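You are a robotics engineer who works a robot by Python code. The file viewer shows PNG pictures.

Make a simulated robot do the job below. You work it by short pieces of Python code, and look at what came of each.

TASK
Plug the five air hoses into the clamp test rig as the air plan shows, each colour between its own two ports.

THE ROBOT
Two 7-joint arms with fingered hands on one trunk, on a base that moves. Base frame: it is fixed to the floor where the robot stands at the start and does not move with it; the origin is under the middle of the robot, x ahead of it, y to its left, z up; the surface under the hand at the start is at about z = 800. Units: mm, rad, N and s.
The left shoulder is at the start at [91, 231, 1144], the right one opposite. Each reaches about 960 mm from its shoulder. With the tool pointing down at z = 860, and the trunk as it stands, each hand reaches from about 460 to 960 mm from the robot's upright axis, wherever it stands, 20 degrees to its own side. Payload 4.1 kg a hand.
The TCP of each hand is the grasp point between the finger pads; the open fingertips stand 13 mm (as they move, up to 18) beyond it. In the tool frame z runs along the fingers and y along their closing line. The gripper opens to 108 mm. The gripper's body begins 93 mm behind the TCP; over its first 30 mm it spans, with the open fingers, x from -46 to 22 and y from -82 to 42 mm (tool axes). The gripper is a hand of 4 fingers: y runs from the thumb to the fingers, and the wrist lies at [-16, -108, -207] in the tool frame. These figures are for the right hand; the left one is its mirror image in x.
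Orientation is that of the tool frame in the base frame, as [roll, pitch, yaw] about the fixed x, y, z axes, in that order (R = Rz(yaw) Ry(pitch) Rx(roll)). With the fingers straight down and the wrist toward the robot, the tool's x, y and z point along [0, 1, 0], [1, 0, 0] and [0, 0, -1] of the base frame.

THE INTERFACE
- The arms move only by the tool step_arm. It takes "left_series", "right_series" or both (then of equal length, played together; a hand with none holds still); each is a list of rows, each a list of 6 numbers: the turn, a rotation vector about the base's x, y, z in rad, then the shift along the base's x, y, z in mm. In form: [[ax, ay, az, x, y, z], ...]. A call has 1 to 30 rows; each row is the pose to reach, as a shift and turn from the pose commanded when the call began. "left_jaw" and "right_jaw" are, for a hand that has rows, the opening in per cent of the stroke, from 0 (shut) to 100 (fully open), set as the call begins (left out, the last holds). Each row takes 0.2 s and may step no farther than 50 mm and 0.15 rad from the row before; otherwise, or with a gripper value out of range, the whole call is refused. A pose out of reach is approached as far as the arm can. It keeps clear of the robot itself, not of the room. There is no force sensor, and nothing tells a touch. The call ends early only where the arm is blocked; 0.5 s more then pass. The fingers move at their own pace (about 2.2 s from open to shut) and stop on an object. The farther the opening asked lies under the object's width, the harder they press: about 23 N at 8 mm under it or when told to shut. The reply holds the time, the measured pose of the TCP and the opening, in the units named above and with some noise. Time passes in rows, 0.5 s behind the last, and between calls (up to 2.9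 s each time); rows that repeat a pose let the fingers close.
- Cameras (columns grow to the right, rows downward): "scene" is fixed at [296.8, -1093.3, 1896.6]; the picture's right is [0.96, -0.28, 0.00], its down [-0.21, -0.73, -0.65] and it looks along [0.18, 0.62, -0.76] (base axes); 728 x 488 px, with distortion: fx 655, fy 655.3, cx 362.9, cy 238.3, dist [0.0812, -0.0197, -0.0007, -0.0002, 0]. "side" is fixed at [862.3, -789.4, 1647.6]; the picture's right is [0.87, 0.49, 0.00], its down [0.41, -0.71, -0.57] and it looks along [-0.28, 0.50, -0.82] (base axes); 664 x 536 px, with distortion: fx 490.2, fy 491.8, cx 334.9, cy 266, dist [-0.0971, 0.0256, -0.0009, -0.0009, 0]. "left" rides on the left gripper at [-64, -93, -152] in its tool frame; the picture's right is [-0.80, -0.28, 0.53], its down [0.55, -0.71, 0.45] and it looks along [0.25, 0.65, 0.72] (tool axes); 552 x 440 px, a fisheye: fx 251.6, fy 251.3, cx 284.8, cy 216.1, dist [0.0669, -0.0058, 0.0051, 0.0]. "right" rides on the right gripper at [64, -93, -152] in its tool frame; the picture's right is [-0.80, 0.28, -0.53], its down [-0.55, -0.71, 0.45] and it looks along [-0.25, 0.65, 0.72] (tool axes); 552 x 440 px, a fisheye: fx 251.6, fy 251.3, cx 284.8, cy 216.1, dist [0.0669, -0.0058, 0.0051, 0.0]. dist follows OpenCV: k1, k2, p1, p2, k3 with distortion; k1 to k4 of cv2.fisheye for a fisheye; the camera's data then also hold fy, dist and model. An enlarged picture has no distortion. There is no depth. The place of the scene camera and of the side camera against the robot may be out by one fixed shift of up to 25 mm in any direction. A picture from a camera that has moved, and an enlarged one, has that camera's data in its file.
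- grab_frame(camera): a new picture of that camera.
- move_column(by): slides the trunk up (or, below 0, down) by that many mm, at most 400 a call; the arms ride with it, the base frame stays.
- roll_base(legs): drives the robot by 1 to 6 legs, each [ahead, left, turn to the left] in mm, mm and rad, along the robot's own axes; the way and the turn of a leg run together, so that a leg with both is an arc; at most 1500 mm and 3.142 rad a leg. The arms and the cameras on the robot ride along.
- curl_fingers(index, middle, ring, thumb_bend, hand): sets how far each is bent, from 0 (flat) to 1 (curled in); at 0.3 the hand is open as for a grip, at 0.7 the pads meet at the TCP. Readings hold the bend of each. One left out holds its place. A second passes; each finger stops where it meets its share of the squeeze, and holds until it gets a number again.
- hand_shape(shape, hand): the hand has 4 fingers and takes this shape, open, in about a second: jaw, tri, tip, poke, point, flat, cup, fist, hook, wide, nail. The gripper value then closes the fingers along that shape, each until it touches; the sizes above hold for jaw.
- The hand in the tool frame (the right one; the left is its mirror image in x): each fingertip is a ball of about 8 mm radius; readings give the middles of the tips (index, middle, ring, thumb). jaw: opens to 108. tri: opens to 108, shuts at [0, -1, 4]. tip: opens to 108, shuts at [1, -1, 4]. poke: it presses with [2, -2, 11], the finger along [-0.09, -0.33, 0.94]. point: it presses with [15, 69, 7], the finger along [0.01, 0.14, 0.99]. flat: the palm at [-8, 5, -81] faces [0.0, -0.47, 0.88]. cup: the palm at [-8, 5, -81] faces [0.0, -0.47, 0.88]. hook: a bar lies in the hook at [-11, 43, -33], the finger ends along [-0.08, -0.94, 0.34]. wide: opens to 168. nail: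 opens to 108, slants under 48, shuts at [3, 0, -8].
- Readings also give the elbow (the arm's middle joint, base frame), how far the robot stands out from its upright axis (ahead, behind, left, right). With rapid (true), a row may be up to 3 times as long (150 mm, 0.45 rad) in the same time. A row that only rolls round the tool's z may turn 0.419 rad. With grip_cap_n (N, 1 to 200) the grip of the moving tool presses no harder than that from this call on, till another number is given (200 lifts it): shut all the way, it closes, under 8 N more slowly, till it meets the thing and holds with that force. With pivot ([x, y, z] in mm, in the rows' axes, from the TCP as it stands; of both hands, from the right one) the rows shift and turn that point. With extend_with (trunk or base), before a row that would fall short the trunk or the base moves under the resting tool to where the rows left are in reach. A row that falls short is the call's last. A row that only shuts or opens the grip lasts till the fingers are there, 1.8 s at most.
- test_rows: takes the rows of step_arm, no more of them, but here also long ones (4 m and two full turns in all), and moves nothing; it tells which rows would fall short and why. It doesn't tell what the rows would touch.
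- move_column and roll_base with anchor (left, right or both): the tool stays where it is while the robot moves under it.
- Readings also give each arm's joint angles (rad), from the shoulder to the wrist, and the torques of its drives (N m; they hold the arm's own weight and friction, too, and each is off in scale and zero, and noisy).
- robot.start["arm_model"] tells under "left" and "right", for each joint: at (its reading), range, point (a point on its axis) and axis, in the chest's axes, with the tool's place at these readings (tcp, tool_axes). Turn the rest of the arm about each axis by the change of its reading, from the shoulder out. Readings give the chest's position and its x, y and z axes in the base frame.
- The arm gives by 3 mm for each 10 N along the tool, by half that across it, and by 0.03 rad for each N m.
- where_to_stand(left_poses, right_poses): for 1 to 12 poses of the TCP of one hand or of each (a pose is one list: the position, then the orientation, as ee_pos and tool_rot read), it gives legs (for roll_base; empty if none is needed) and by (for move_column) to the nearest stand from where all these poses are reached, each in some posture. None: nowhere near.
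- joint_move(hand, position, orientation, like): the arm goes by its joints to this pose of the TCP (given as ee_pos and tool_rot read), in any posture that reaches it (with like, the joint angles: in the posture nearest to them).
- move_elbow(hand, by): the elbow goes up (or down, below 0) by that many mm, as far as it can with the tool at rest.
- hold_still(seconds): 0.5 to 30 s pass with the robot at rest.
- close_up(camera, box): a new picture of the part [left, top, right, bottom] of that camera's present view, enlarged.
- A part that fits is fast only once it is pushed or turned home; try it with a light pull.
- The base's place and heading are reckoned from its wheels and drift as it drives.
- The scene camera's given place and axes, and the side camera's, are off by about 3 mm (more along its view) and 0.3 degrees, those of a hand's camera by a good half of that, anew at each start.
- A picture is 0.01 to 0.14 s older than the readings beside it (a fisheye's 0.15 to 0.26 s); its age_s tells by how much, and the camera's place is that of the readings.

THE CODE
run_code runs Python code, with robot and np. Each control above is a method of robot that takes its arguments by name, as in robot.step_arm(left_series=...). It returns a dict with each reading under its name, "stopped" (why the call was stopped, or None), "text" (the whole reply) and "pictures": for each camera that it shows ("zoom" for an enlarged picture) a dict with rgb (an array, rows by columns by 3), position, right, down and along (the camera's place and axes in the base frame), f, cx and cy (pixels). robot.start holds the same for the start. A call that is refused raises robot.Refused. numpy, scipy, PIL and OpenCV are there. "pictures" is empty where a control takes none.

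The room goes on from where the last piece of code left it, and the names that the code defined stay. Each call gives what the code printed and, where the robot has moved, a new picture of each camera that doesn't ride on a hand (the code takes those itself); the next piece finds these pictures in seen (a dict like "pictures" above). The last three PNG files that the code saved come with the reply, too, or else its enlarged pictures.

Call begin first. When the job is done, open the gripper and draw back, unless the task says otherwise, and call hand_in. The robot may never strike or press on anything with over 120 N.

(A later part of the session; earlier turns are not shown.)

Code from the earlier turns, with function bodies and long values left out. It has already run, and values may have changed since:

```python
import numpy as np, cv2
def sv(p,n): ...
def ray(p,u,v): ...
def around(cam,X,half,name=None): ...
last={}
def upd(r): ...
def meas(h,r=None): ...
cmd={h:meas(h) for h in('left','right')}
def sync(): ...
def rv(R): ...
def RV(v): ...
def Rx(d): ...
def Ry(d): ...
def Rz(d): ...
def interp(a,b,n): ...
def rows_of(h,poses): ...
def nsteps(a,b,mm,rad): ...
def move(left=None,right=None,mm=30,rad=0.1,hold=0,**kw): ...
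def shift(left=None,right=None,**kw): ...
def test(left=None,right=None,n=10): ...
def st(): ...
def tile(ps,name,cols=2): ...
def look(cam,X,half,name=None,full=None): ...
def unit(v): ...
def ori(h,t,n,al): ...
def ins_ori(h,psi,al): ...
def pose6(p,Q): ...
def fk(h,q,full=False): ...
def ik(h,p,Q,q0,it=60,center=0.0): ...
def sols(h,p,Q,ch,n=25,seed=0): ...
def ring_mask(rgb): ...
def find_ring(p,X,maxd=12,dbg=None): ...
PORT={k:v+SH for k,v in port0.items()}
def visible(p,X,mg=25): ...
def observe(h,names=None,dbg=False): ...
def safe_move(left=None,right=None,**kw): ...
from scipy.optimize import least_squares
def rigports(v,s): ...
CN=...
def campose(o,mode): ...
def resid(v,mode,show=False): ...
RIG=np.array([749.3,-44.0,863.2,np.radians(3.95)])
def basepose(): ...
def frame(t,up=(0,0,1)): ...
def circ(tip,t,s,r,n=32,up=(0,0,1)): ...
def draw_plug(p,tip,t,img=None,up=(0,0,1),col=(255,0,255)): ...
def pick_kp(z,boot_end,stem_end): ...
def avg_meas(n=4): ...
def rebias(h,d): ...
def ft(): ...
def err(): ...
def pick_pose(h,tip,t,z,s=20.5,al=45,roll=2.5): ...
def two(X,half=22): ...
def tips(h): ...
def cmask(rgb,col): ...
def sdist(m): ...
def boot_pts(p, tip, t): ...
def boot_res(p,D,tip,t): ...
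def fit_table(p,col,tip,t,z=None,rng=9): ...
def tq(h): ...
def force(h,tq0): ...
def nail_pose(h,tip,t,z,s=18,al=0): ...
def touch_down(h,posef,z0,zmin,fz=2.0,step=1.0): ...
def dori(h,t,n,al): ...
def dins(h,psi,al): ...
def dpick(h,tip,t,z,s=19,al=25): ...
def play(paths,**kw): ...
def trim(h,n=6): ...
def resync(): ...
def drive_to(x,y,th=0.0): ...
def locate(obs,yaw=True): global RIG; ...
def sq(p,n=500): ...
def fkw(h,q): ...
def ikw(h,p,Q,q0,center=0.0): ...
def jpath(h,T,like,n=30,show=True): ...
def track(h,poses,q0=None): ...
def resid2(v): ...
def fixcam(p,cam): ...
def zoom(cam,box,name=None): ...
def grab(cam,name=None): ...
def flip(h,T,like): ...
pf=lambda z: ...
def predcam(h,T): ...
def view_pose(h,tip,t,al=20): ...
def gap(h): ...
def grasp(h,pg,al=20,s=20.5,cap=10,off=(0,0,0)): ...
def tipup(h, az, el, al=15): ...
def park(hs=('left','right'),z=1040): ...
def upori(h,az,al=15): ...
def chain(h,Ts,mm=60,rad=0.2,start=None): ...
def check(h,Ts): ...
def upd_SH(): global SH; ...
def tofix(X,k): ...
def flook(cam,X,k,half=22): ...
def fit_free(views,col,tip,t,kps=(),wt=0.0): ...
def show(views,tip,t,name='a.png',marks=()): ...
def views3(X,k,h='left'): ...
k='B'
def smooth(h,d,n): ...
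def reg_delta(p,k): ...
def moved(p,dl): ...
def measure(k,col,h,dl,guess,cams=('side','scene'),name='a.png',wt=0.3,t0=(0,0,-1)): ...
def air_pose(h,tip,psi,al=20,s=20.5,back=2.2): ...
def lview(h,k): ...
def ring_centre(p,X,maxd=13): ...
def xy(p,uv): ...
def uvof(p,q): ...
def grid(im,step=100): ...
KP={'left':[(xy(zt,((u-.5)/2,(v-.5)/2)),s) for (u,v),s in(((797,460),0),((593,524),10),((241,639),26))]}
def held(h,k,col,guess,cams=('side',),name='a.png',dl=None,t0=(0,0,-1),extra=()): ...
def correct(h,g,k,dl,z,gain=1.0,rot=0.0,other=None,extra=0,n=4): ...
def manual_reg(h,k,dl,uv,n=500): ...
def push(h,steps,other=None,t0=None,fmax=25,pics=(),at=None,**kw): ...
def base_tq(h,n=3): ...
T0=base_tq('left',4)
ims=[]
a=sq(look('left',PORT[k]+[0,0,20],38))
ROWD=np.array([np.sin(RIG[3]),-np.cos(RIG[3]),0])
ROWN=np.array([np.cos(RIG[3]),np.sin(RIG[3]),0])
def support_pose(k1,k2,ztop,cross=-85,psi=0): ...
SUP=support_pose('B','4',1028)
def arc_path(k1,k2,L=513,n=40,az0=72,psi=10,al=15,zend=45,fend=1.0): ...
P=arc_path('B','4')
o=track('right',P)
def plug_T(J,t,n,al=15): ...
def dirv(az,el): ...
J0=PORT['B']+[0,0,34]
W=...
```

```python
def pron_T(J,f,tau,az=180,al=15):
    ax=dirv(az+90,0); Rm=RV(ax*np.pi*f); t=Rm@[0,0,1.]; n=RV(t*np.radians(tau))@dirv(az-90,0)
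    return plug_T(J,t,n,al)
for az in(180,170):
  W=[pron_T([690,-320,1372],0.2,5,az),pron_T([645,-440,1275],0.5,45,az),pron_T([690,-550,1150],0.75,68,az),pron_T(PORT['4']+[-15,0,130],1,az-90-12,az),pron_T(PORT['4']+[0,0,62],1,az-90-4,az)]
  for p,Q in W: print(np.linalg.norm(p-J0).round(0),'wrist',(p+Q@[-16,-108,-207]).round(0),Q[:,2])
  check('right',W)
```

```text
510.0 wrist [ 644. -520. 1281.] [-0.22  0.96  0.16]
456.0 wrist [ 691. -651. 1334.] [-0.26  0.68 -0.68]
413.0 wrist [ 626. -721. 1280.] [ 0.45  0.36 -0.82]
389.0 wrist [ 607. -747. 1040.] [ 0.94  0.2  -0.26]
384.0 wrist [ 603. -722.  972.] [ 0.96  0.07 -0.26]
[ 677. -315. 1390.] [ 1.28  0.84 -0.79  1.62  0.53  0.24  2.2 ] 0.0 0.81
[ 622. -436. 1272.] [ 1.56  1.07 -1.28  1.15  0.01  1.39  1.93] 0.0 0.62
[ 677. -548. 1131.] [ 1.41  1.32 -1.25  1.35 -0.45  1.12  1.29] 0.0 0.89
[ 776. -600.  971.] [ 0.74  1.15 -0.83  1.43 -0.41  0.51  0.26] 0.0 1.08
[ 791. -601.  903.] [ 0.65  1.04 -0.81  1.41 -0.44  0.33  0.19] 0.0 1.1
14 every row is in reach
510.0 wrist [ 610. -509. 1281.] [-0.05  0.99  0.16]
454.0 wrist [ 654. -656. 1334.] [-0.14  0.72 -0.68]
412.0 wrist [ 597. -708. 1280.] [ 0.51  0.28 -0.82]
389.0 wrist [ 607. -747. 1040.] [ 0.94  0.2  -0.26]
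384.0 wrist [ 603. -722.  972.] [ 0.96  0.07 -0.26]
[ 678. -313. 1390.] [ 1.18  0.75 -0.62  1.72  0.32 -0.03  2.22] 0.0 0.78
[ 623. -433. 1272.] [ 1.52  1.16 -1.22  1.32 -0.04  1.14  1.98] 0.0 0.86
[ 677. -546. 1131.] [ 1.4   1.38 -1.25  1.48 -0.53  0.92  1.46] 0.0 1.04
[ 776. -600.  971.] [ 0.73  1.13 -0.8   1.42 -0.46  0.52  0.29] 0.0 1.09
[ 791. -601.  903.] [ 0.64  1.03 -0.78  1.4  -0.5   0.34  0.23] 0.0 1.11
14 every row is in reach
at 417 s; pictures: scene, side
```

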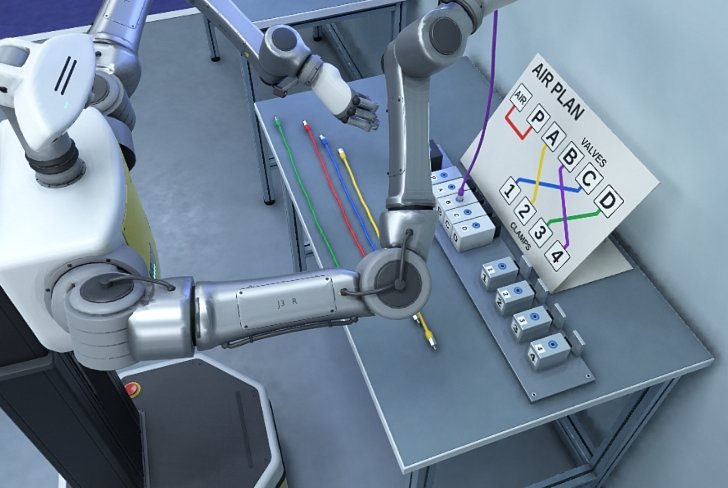

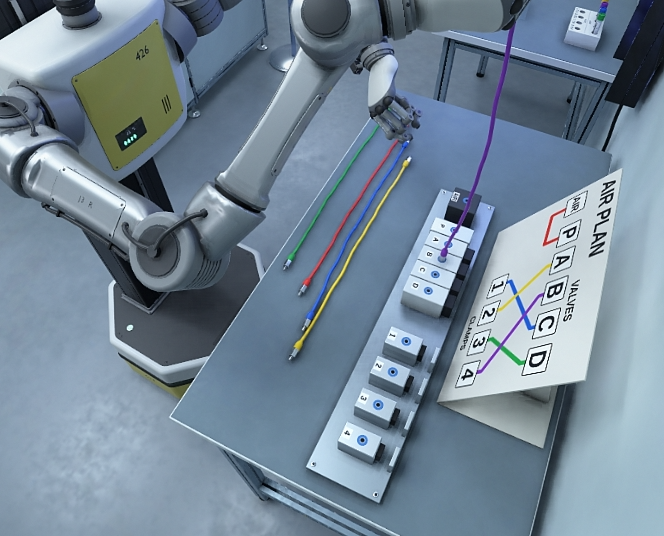

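```python
az=175
W=[pron_T([690,-320,1368],0.2,5,az),pron_T([645,-440,1275],0.5,45,az),pron_T([690,-550,1150],0.75,68,az),pron_T(PORT['4']+[-15,0,130],1,az-90-12,az),pron_T(PORT['4']+[0,0,66],1,az-90-6,az)]
ims=[sq(look('right',meas('right')[0],34))]
shift(right=[0,0,0],right_jaw=0,grip_cap_n=14)
for T in W[:2]: move(right=T,mm=20,rad=0.1)
ims.append(sq(look('right',meas('right')[0],34))); f1=[sq(grab('scene')),sq(grab('side'))]
play({'right':chain('right',W[2:],mm=18,rad=0.1)}); print(gap('right'),last['clock'])
ims.append(sq(look('right',meas('right')[0],34))); tile(ims,'a.png',3); tile(f1,'b.png')
```

```text
19.5 430.4
at 430 s; pictures: scene, side, a.png, b.png
```

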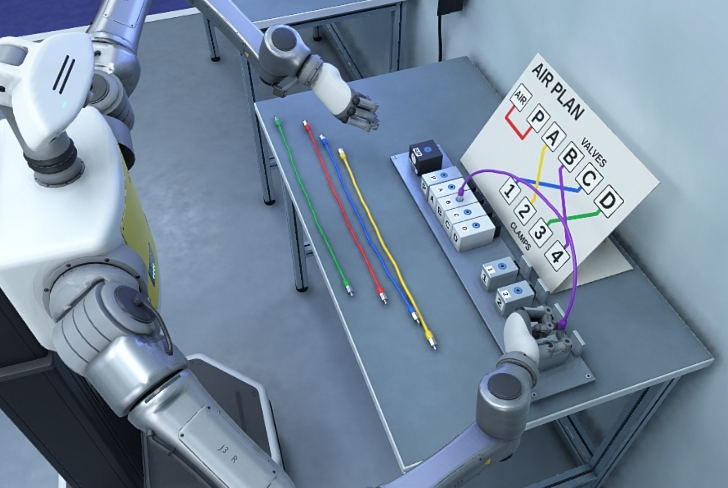

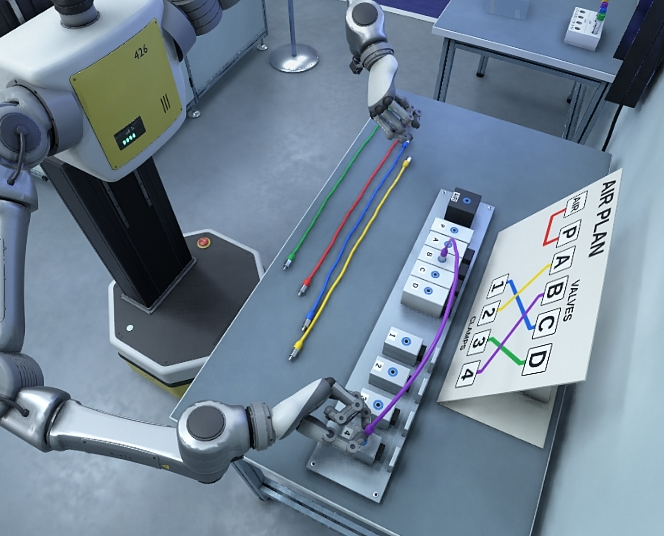

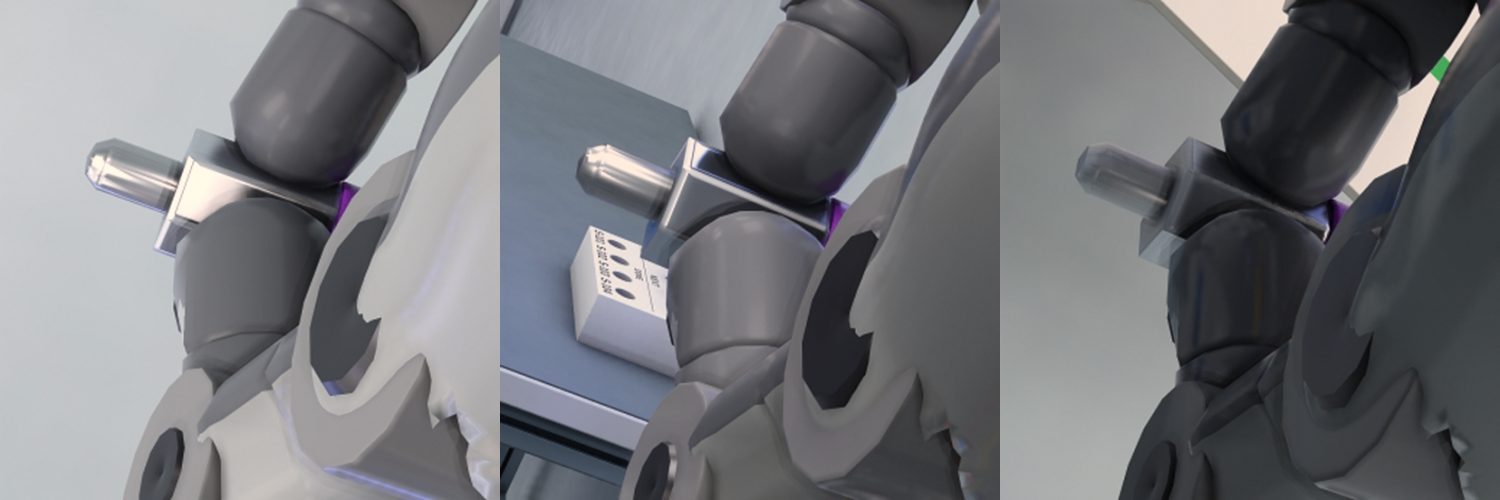

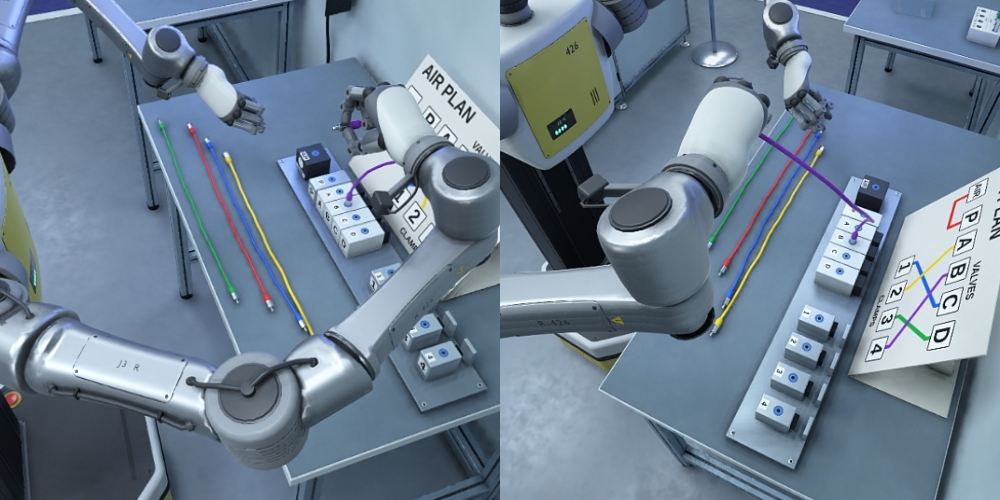

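```python
k='4'; p,Q=meas('right'); X=p+Q@[2.5,0,-4]
V=[flook('side',X,k,24),flook('scene',X,k,24)]; zt=look('right',X+[0,0,-18],36)
r=reg_delta(zt,k); print(r,last['clock'])
g=fit_free(V,'purple',X+[-6,0,-20],[-0.25,0,-1],wt=0.02); print(g[0]-PORT[k],np.degrees(g[1]),g[2])
tile([sq(draw_plug(v,*g[:2])) for v in V],'a.png')
sv({'rgb':grid(cv2.resize(np.asarray(zt['rgb']).astype(np.uint8),(1104,1104),interpolation=cv2.INTER_CUBIC))},'b.png')
```

```text
(array([ 1.22, -1.28,  1.58]), np.float64(16.35465053272716)) 430.4
[ 0.23  1.94 26.01] [-11.75  -2.03 -56.04] 0.26420395597709856
at 430 s; pictures: a.png, b.png
```

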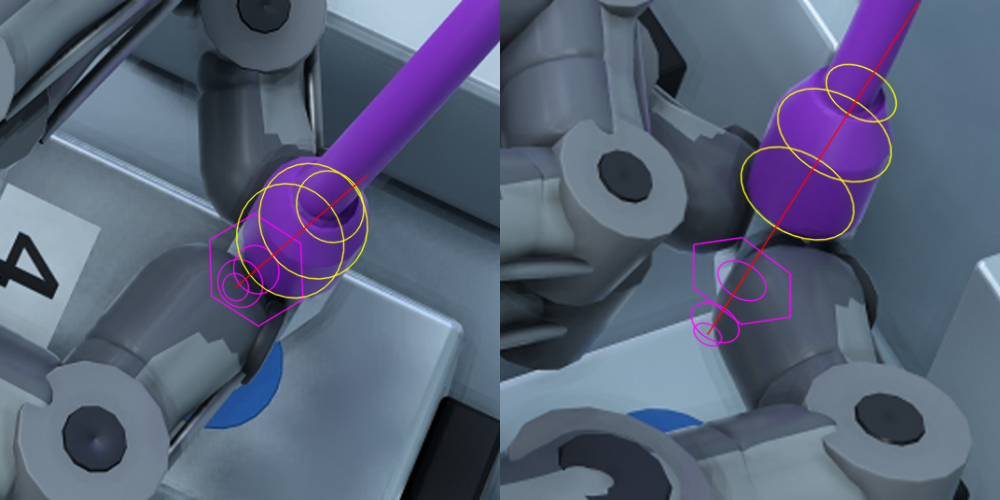

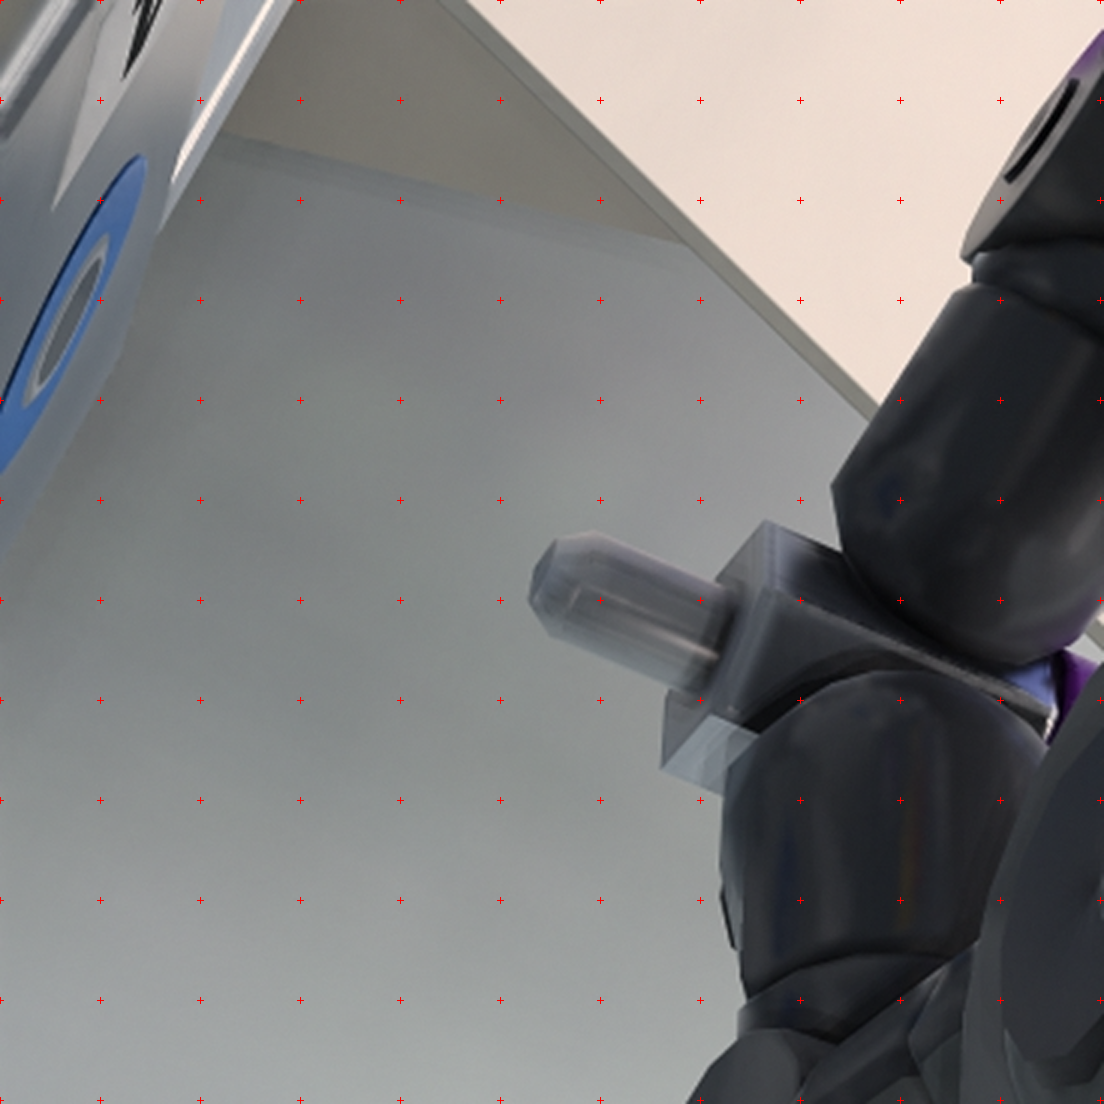

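```python
def setkp(h,z,pts): KP[h]=[(xy(z,((u-.5)/2,(v-.5)/2)),s) for (u,v),s in pts]
def reg_uv(z,k,uv):
    o,d=ray(z,(uv[0]-.5)/2,(uv[1]-.5)/2); X=PORT[k]-o; return X-d*(X@d)
setkp('right',zt,(((541,571),0.3),((716,644.5),10),((997,763),26)))
dl=reg_uv(zt,k,(67,314)); print(dl)
g,dl=held('right',k,'purple',g[0],cams=('side','scene'),dl=dl,t0=g[1],name=None)
gs=correct('right',g,k,dl,12.0,rot=0.7,n=6)
g,dl=held('right',k,'purple',gs,cams=('side','scene'),t0=unit(g[1]*0.3+[0,0,-0.7])); ft(); print(meas('right')[0]+meas('right')[1]@CN['right'][0])
```

```text
[ 1.19 -1.23  1.64]
offset [ 2.74 -0.36 25.12] tilt [-7.58 -6.79] res 0.23
reg [ 0.4  -0.6   0.43] 25.6 offset [-0.77 -0.22 11.6 ] tilt [-1.83 -0.81] res 0.27
L [-1.0, 20.0, -6.4] [-0.3, -19.6, -9.0] 23.3 R [2.0, 9.8, -8.2] [1.8, -9.7, -8.1] 4.3
[ 638.04 -708.6   848.43]
at 433 s; pictures: scene, side, a.png
```

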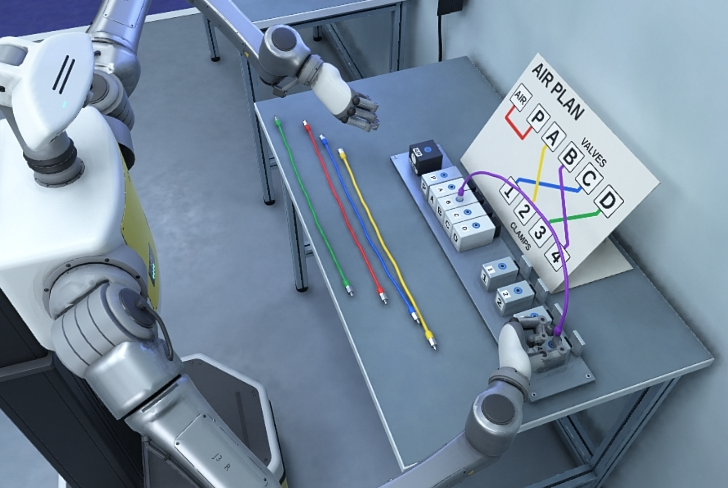

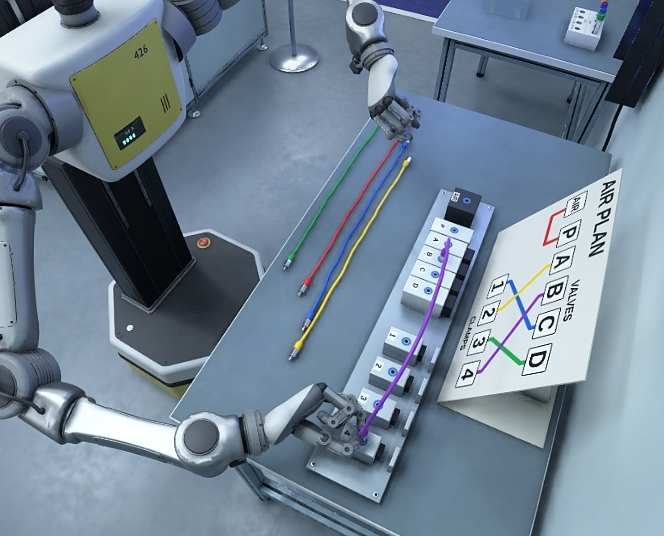

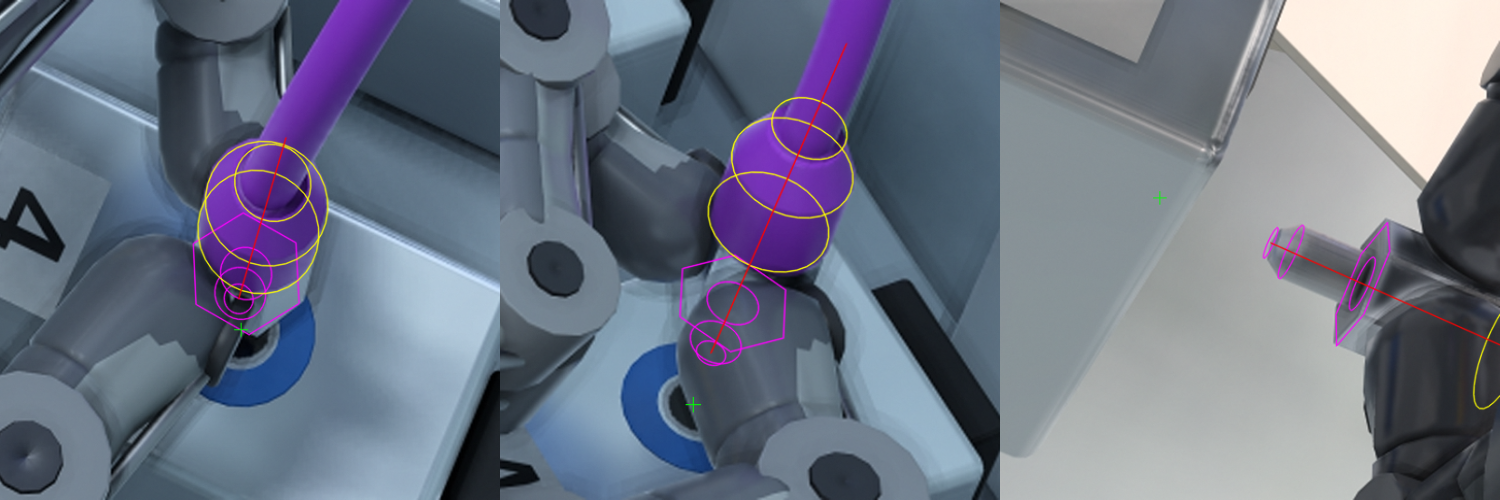

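```python
def viewer_L(k):
    return (PORT[k]+ROWD*-190-ROWN*75+[0,0,72],dins('left',5,15))
T=viewer_L('4'); safe_move(left=(T[0]+[-50,60,30],T[1]),mm=30); safe_move(left=T,mm=15,hold=2)
zl=look('left',PORT[k]+[0,0,14],24); print(reg_delta(zl,k),zl['position']-PORT[k],gap('right'))
sv({'rgb':grid(cv2.resize(np.asarray(zl['rgb']).astype(np.uint8),(1104,1104),interpolation=cv2.INTER_CUBIC))},'b.png')
```

```text
(array([2.2 , 1.41, 2.9 ]), np.float64(16.677993773382045)) [-246.53  277.54   47.21] 19.5
at 439 s; pictures: scene, side, b.png
```

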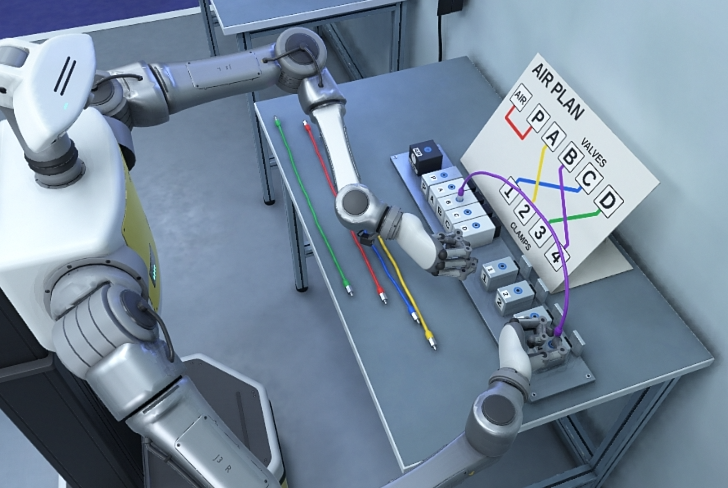

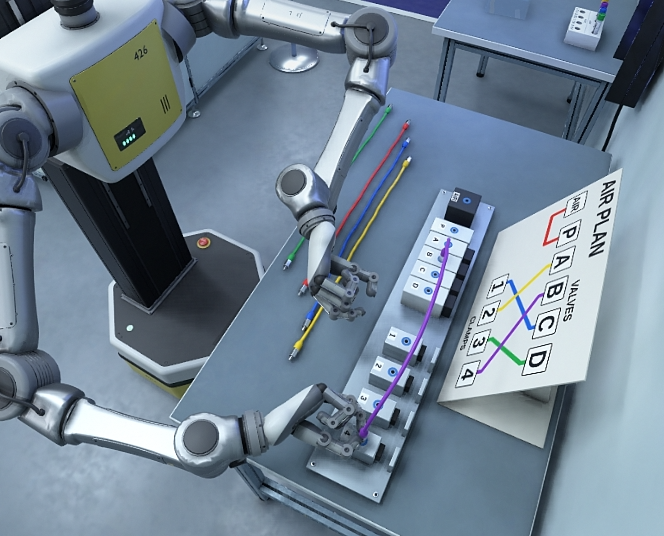

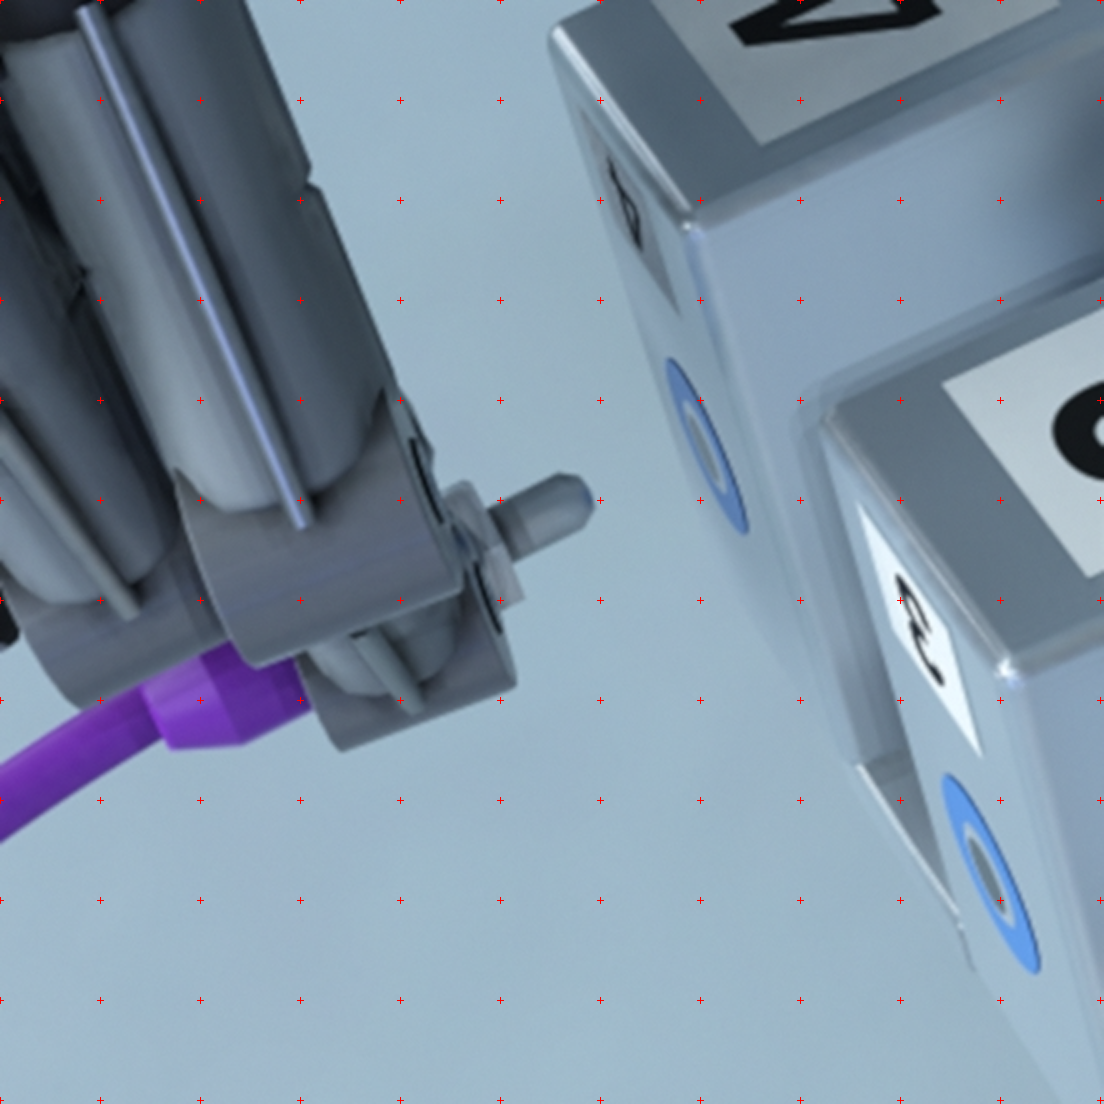

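```python
def fit_all(views,col,tip,t,kps=(),dirs=(),wt=0.02):
    Ds=[sdist(cmask(p['rgb'],col)) for p in views]; t=unit(t); a,b=frame(t); c0=tip-t*31
    def mk(v): tt=unit(t+(a*v[3]+b*v[4])/20); return c0+v[:3]+tt*31,tt
    def res(v):
        tp,tt=mk(v); r=[boot_res(p,D,tp,tt) for p,D in zip(views,Ds)]
        for p,uv,s in kps:
            o,d=ray(p,*uv); X=tp-tt*s-o; e=X-d*(X@d); al=unit(tt-d*(tt@d)); r.append(4*(e-0.75*al*(e@al)))
        for p,uv1,uv2 in dirs:
            nrm=unit(np.cross(ray(p,*uv1)[1],ray(p,*uv2)[1])); r.append(np.array([80*(nrm@tt)]))
        return np.concatenate(r+[v[3:]*wt])
    f=least_squares(res,np.zeros(5),loss='soft_l1',f_scale=1.5,max_nfev=60)
    f=least_squares(res,f.x,loss='soft_l1',f_scale=0.4,max_nfev=60)
    return (*mk(f.x),float(np.median(np.abs(f.fun))))
def h2(uv): return ((uv[0]-.5)/2,(uv[1]-.5)/2)
def seen_by(zv,k,col,guess,t0,tipuv,baseuv,portuv,own,cams=('side','scene'),name='a.png'):
    zv=moved(zv,reg_uv(zv,k,portuv)); V=[flook(c,np.array(guess)+[0,0,20],k) for c in cams]
    zo=look(own,np.array(guess)+[0,0,10],32)
    g=fit_all(V,col,np.array(guess,float),t0,kps=[(zv,h2(tipuv),0.3),(zv,h2(baseuv),10)],dirs=[(zo,uvof(zo,KP[own][0][0]),uvof(zo,KP[own][-1][0]))])
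    print('offset',g[0]-PORT[k],'tilt',np.degrees(g[1][:2]),'res',round(g[2],2)); show(V+[zv],*g[:2],name=name,marks=[PORT[k]]); return g
g=seen_by(zl,k,'purple',g[0],g[1],(591,492),(502,531),(706,446),'right')
```

```text
offset [-0.2  -0.91 10.64] tilt [-0.82 -0.83] res 0.3
at 439 s; pictures: a.png
```

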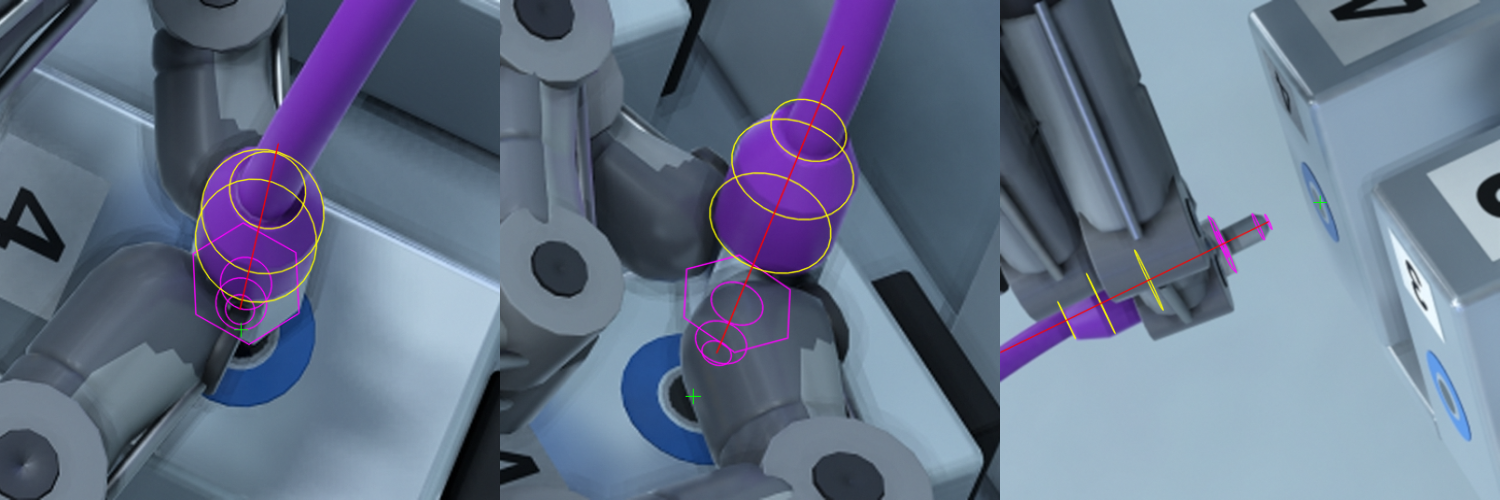

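```python
e=g[0]-PORT[k]; shift(right=[-e[0],-e[1],-(e[2]-2.5)],mm=3,hold=1)
T0=tq('right'); ims=[sq(look('left',PORT[k]+[0,0,8],16),330)]
for i in range(7):
    shift(right=[0,0,-1.5]); F=force('right',T0); print(i,F.round(1),(meas('right')[0]-cmd['right'][0]).round(1),gap('right'))
    ims.append(sq(look('left',PORT[k]+[0,0,8],16),330))
    if F[2]>8.5: break
tile(ims,'a.png',4)
```

```text
0 [-1.3 -0.8  0. ] [ 0.2  0.8 -0.7] 19.799999999999997
1 [-1.9 -1.   0.5] [-0.8  2.1  1.1] 19.799999999999997
2 [ 0.7 -1.2  1.3] [-0.6  1.   0.6] 19.299999999999997
3 [-0.9 -1.3  2.9] [ 0.4 -0.6  2. ] 19.299999999999997
4 [-2.3 -2.2  4.1] [-1.5 -0.6  2. ] 18.8
5 [-2.1 -1.9  6. ] [0.7 0.  2.8] 18.8
6 [-1.5 -1.3  6.6] [0.3 0.2 3.5] 18.8
at 446 s; pictures: scene, side, a.png
```

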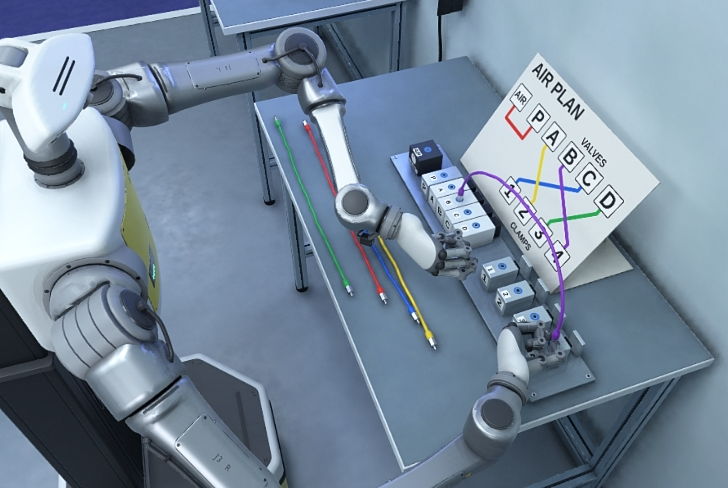

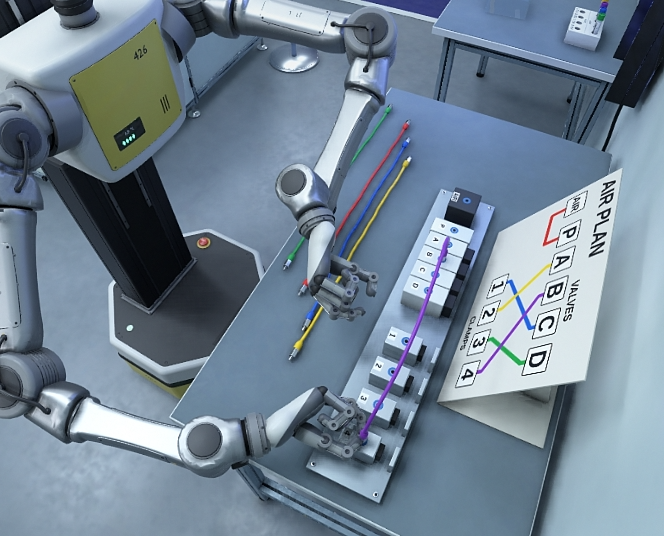

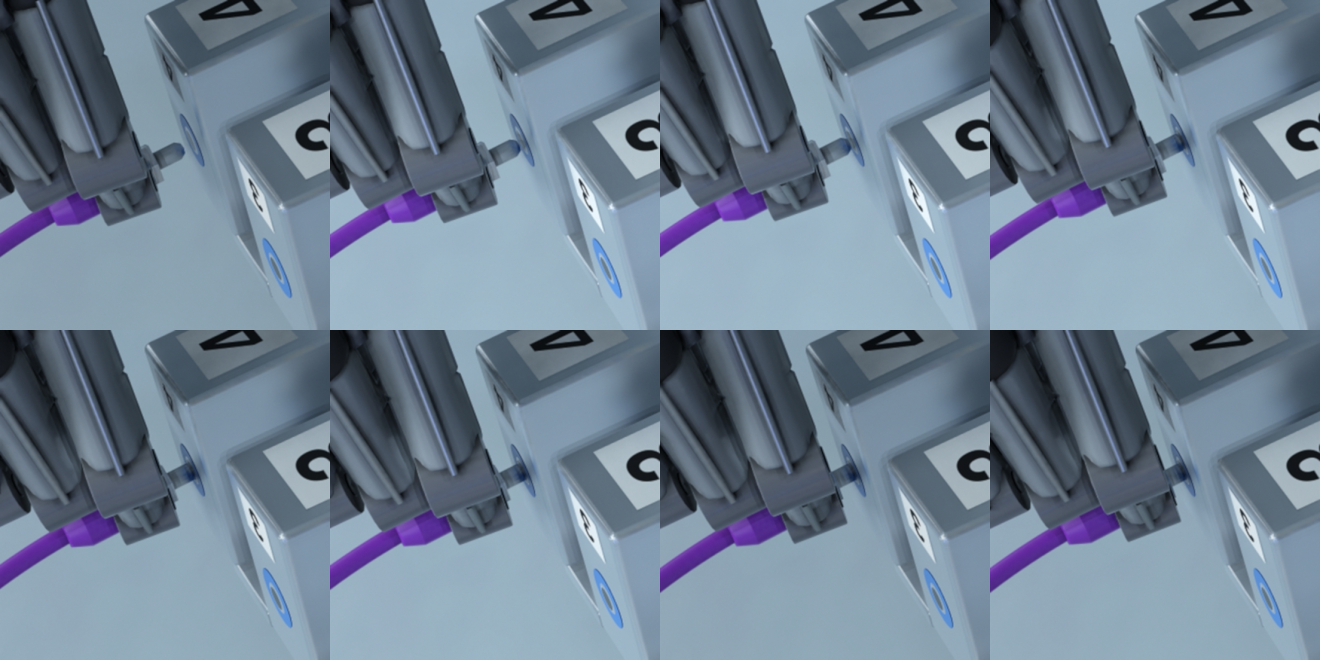

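```python
def depth(k,col,cams=('side','scene'),z=-4,name=None):
    V=[flook(c,PORT[k]+[0,0,24],k) for c in cams]; Ds=[sdist(cmask(p['rgb'],col)) for p in V]
    def mk(v): t=unit([v[1]/30,v[2]/30,-1]); return PORT[k]+t*(-v[0]),t
    f=least_squares(lambda v:np.concatenate([boot_res(p,D,*mk(v)) for p,D in zip(V,Ds)]+[v[1:]*0.1]),[z,0,0],loss='soft_l1',f_scale=0.3)
    tp,t=mk(f.x); print('tip z',round(f.x[0],1),'tilt',np.degrees(t[:2]).round(1),'res',np.median(np.abs(f.fun)).round(2))
    return tp,t,V
shift(right=[0,0,0],right_jaw=0,grip_cap_n=20)
for i in range(3):
    shift(right=[0,0,-1.5]); F=force('right',T0); print(i,F.round(1),(meas('right')[0]-cmd['right'][0]).round(1),gap('right'))
    if F[2]>10: break
tp,t,V=depth(k,'purple')
show(V+[look('left',PORT[k]+[0,0,12],14),look('right',PORT[k]+[0,0,12],32)],tp,t)
```

```text
0 [-0.8 -2.3  4.3] [-0.4  0.7  2.3] 19.6
1 [-2.2 -1.9  8.1] [-0.5  0.6  3.6] 19.6
2 [-1.2 -0.9  9.6] [-0.4  0.   5.5] 19.0
tip z -3.6 tilt [5.4 1.6] res 0.27
at 449 s; pictures: scene, side, a.png
```

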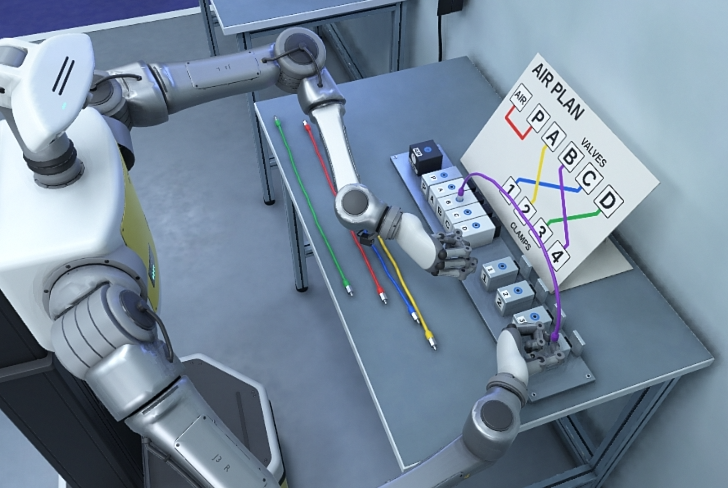

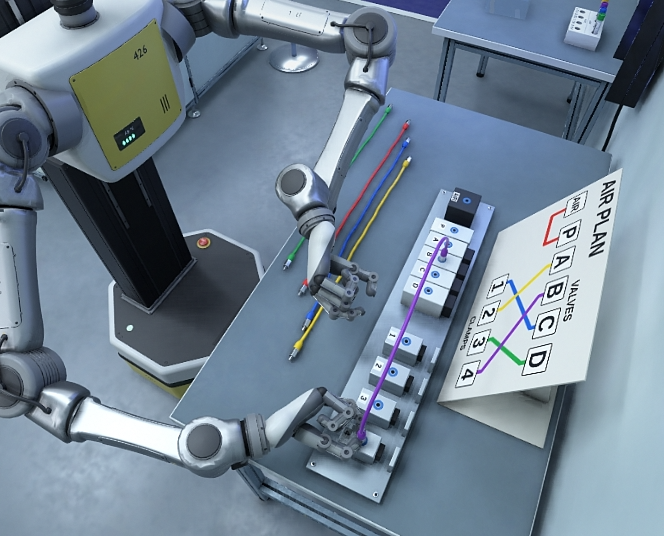

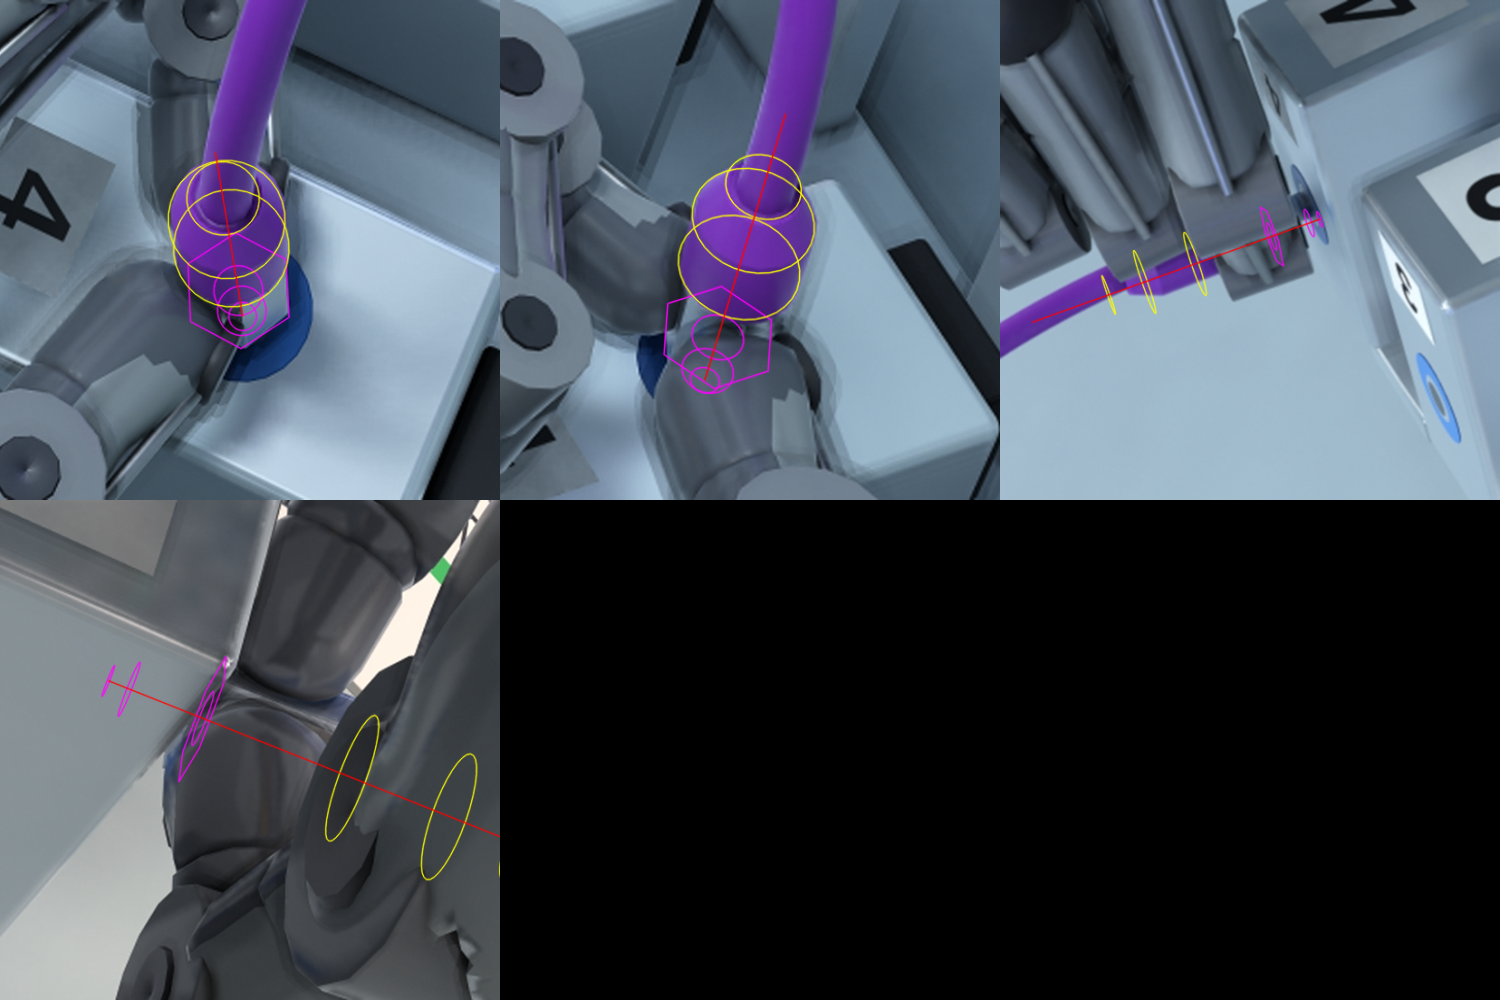

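```python
shift(right=[2.0,0.6,0],mm=1); shift(right=[0,0,-1.5]); print(force('right',T0)); tp,t,V=depth(k,'purple')
shift(right=[0,0,4.5],mm=2); print(force('right',T0))
shift(right=[0,0,0],right_jaw=15,hold=3); tp,t,V=depth(k,'purple'); ft()
show(V+[look('left',PORT[k]+[0,0,12],14)],tp,t)
```

```text
[-4.15 -3.14 10.78]
tip z -4.7 tilt [ 1.6 -0.7] res 0.23
[-3.7  -0.68  2.95]
tip z -4.3 tilt [-4.2 -0.3] res 0.26
L [-1.0, 20.0, -6.4] [-0.3, -19.6, -9.0] 23.3 R [2.0, 16.5, -8.0] [1.0, -16.9, -9.0] 16.9
at 453 s; pictures: scene, side, a.png
```

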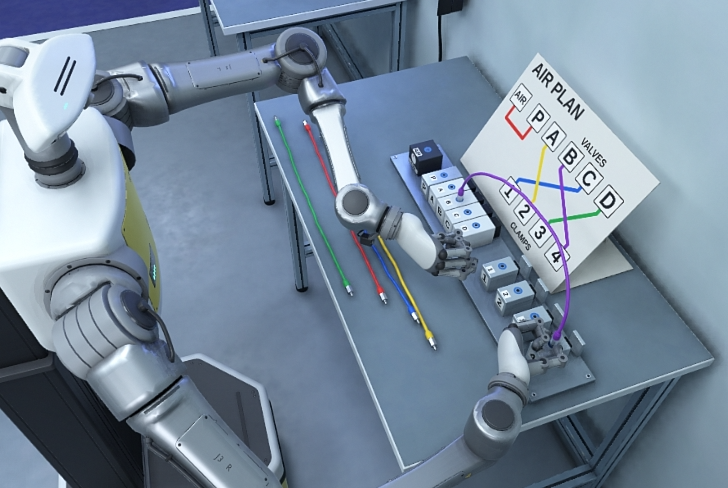

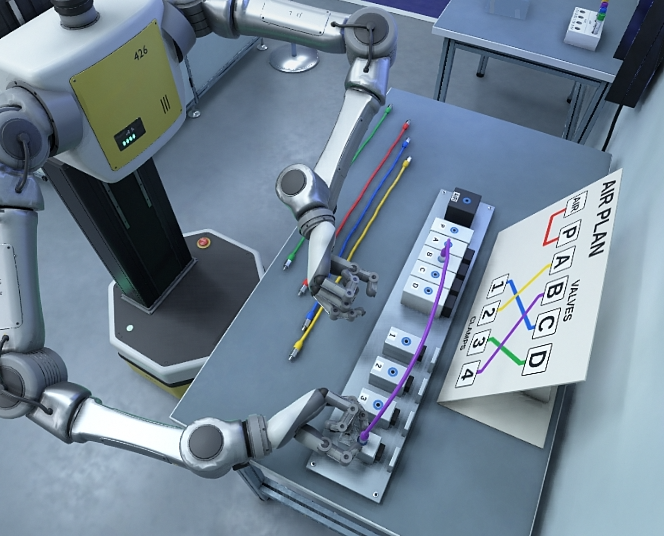

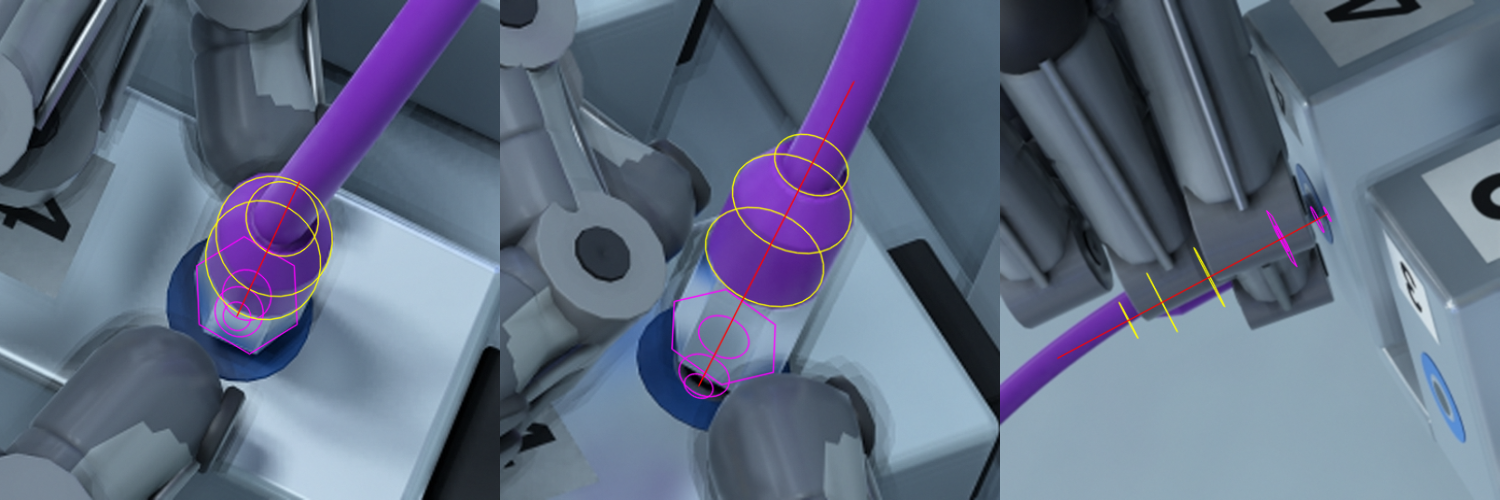

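```python
def shoulder_grip(h,k,tp,t,psi=0,al=18,dl=(0,0,0),jaw=19,viewer=None):
    top=tp-t*44; p,Q,n=air_pose(h,top-np.array(dl),psi,al=al,s=5.5,back=-0.3)
    shift(**{h:[0,0,0],h+'_jaw':jaw},hold=1)
    move(**{h:(cmd[h][0]+[0,0,p[2]-cmd[h][0][2]]-n*2,Q)},mm=8,rad=0.05); move(**{h:(p,Q)},mm=3,hold=1)
    a=[sq(flook('side',top,k)),sq(look(h,top+[0,0,-12],40))]
    return a,top
a,top=shoulder_grip('right',k,tp,t,psi=2,dl=(0.5,-0.5,1.3))
tile(a+[sq(flook('scene',top,k))],'a.png',3); err()
```

```text
l [ 0.18 -0.92  1.2 ] tq [24.26  6.88 10.8  -0.02 -0.47 -0.59  0.07] r [1.84 1.59 0.57] tq [21.97 14.08 10.3   5.99  0.65 -0.19 -0.15]
at 457 s; pictures: scene, side, a.png
```

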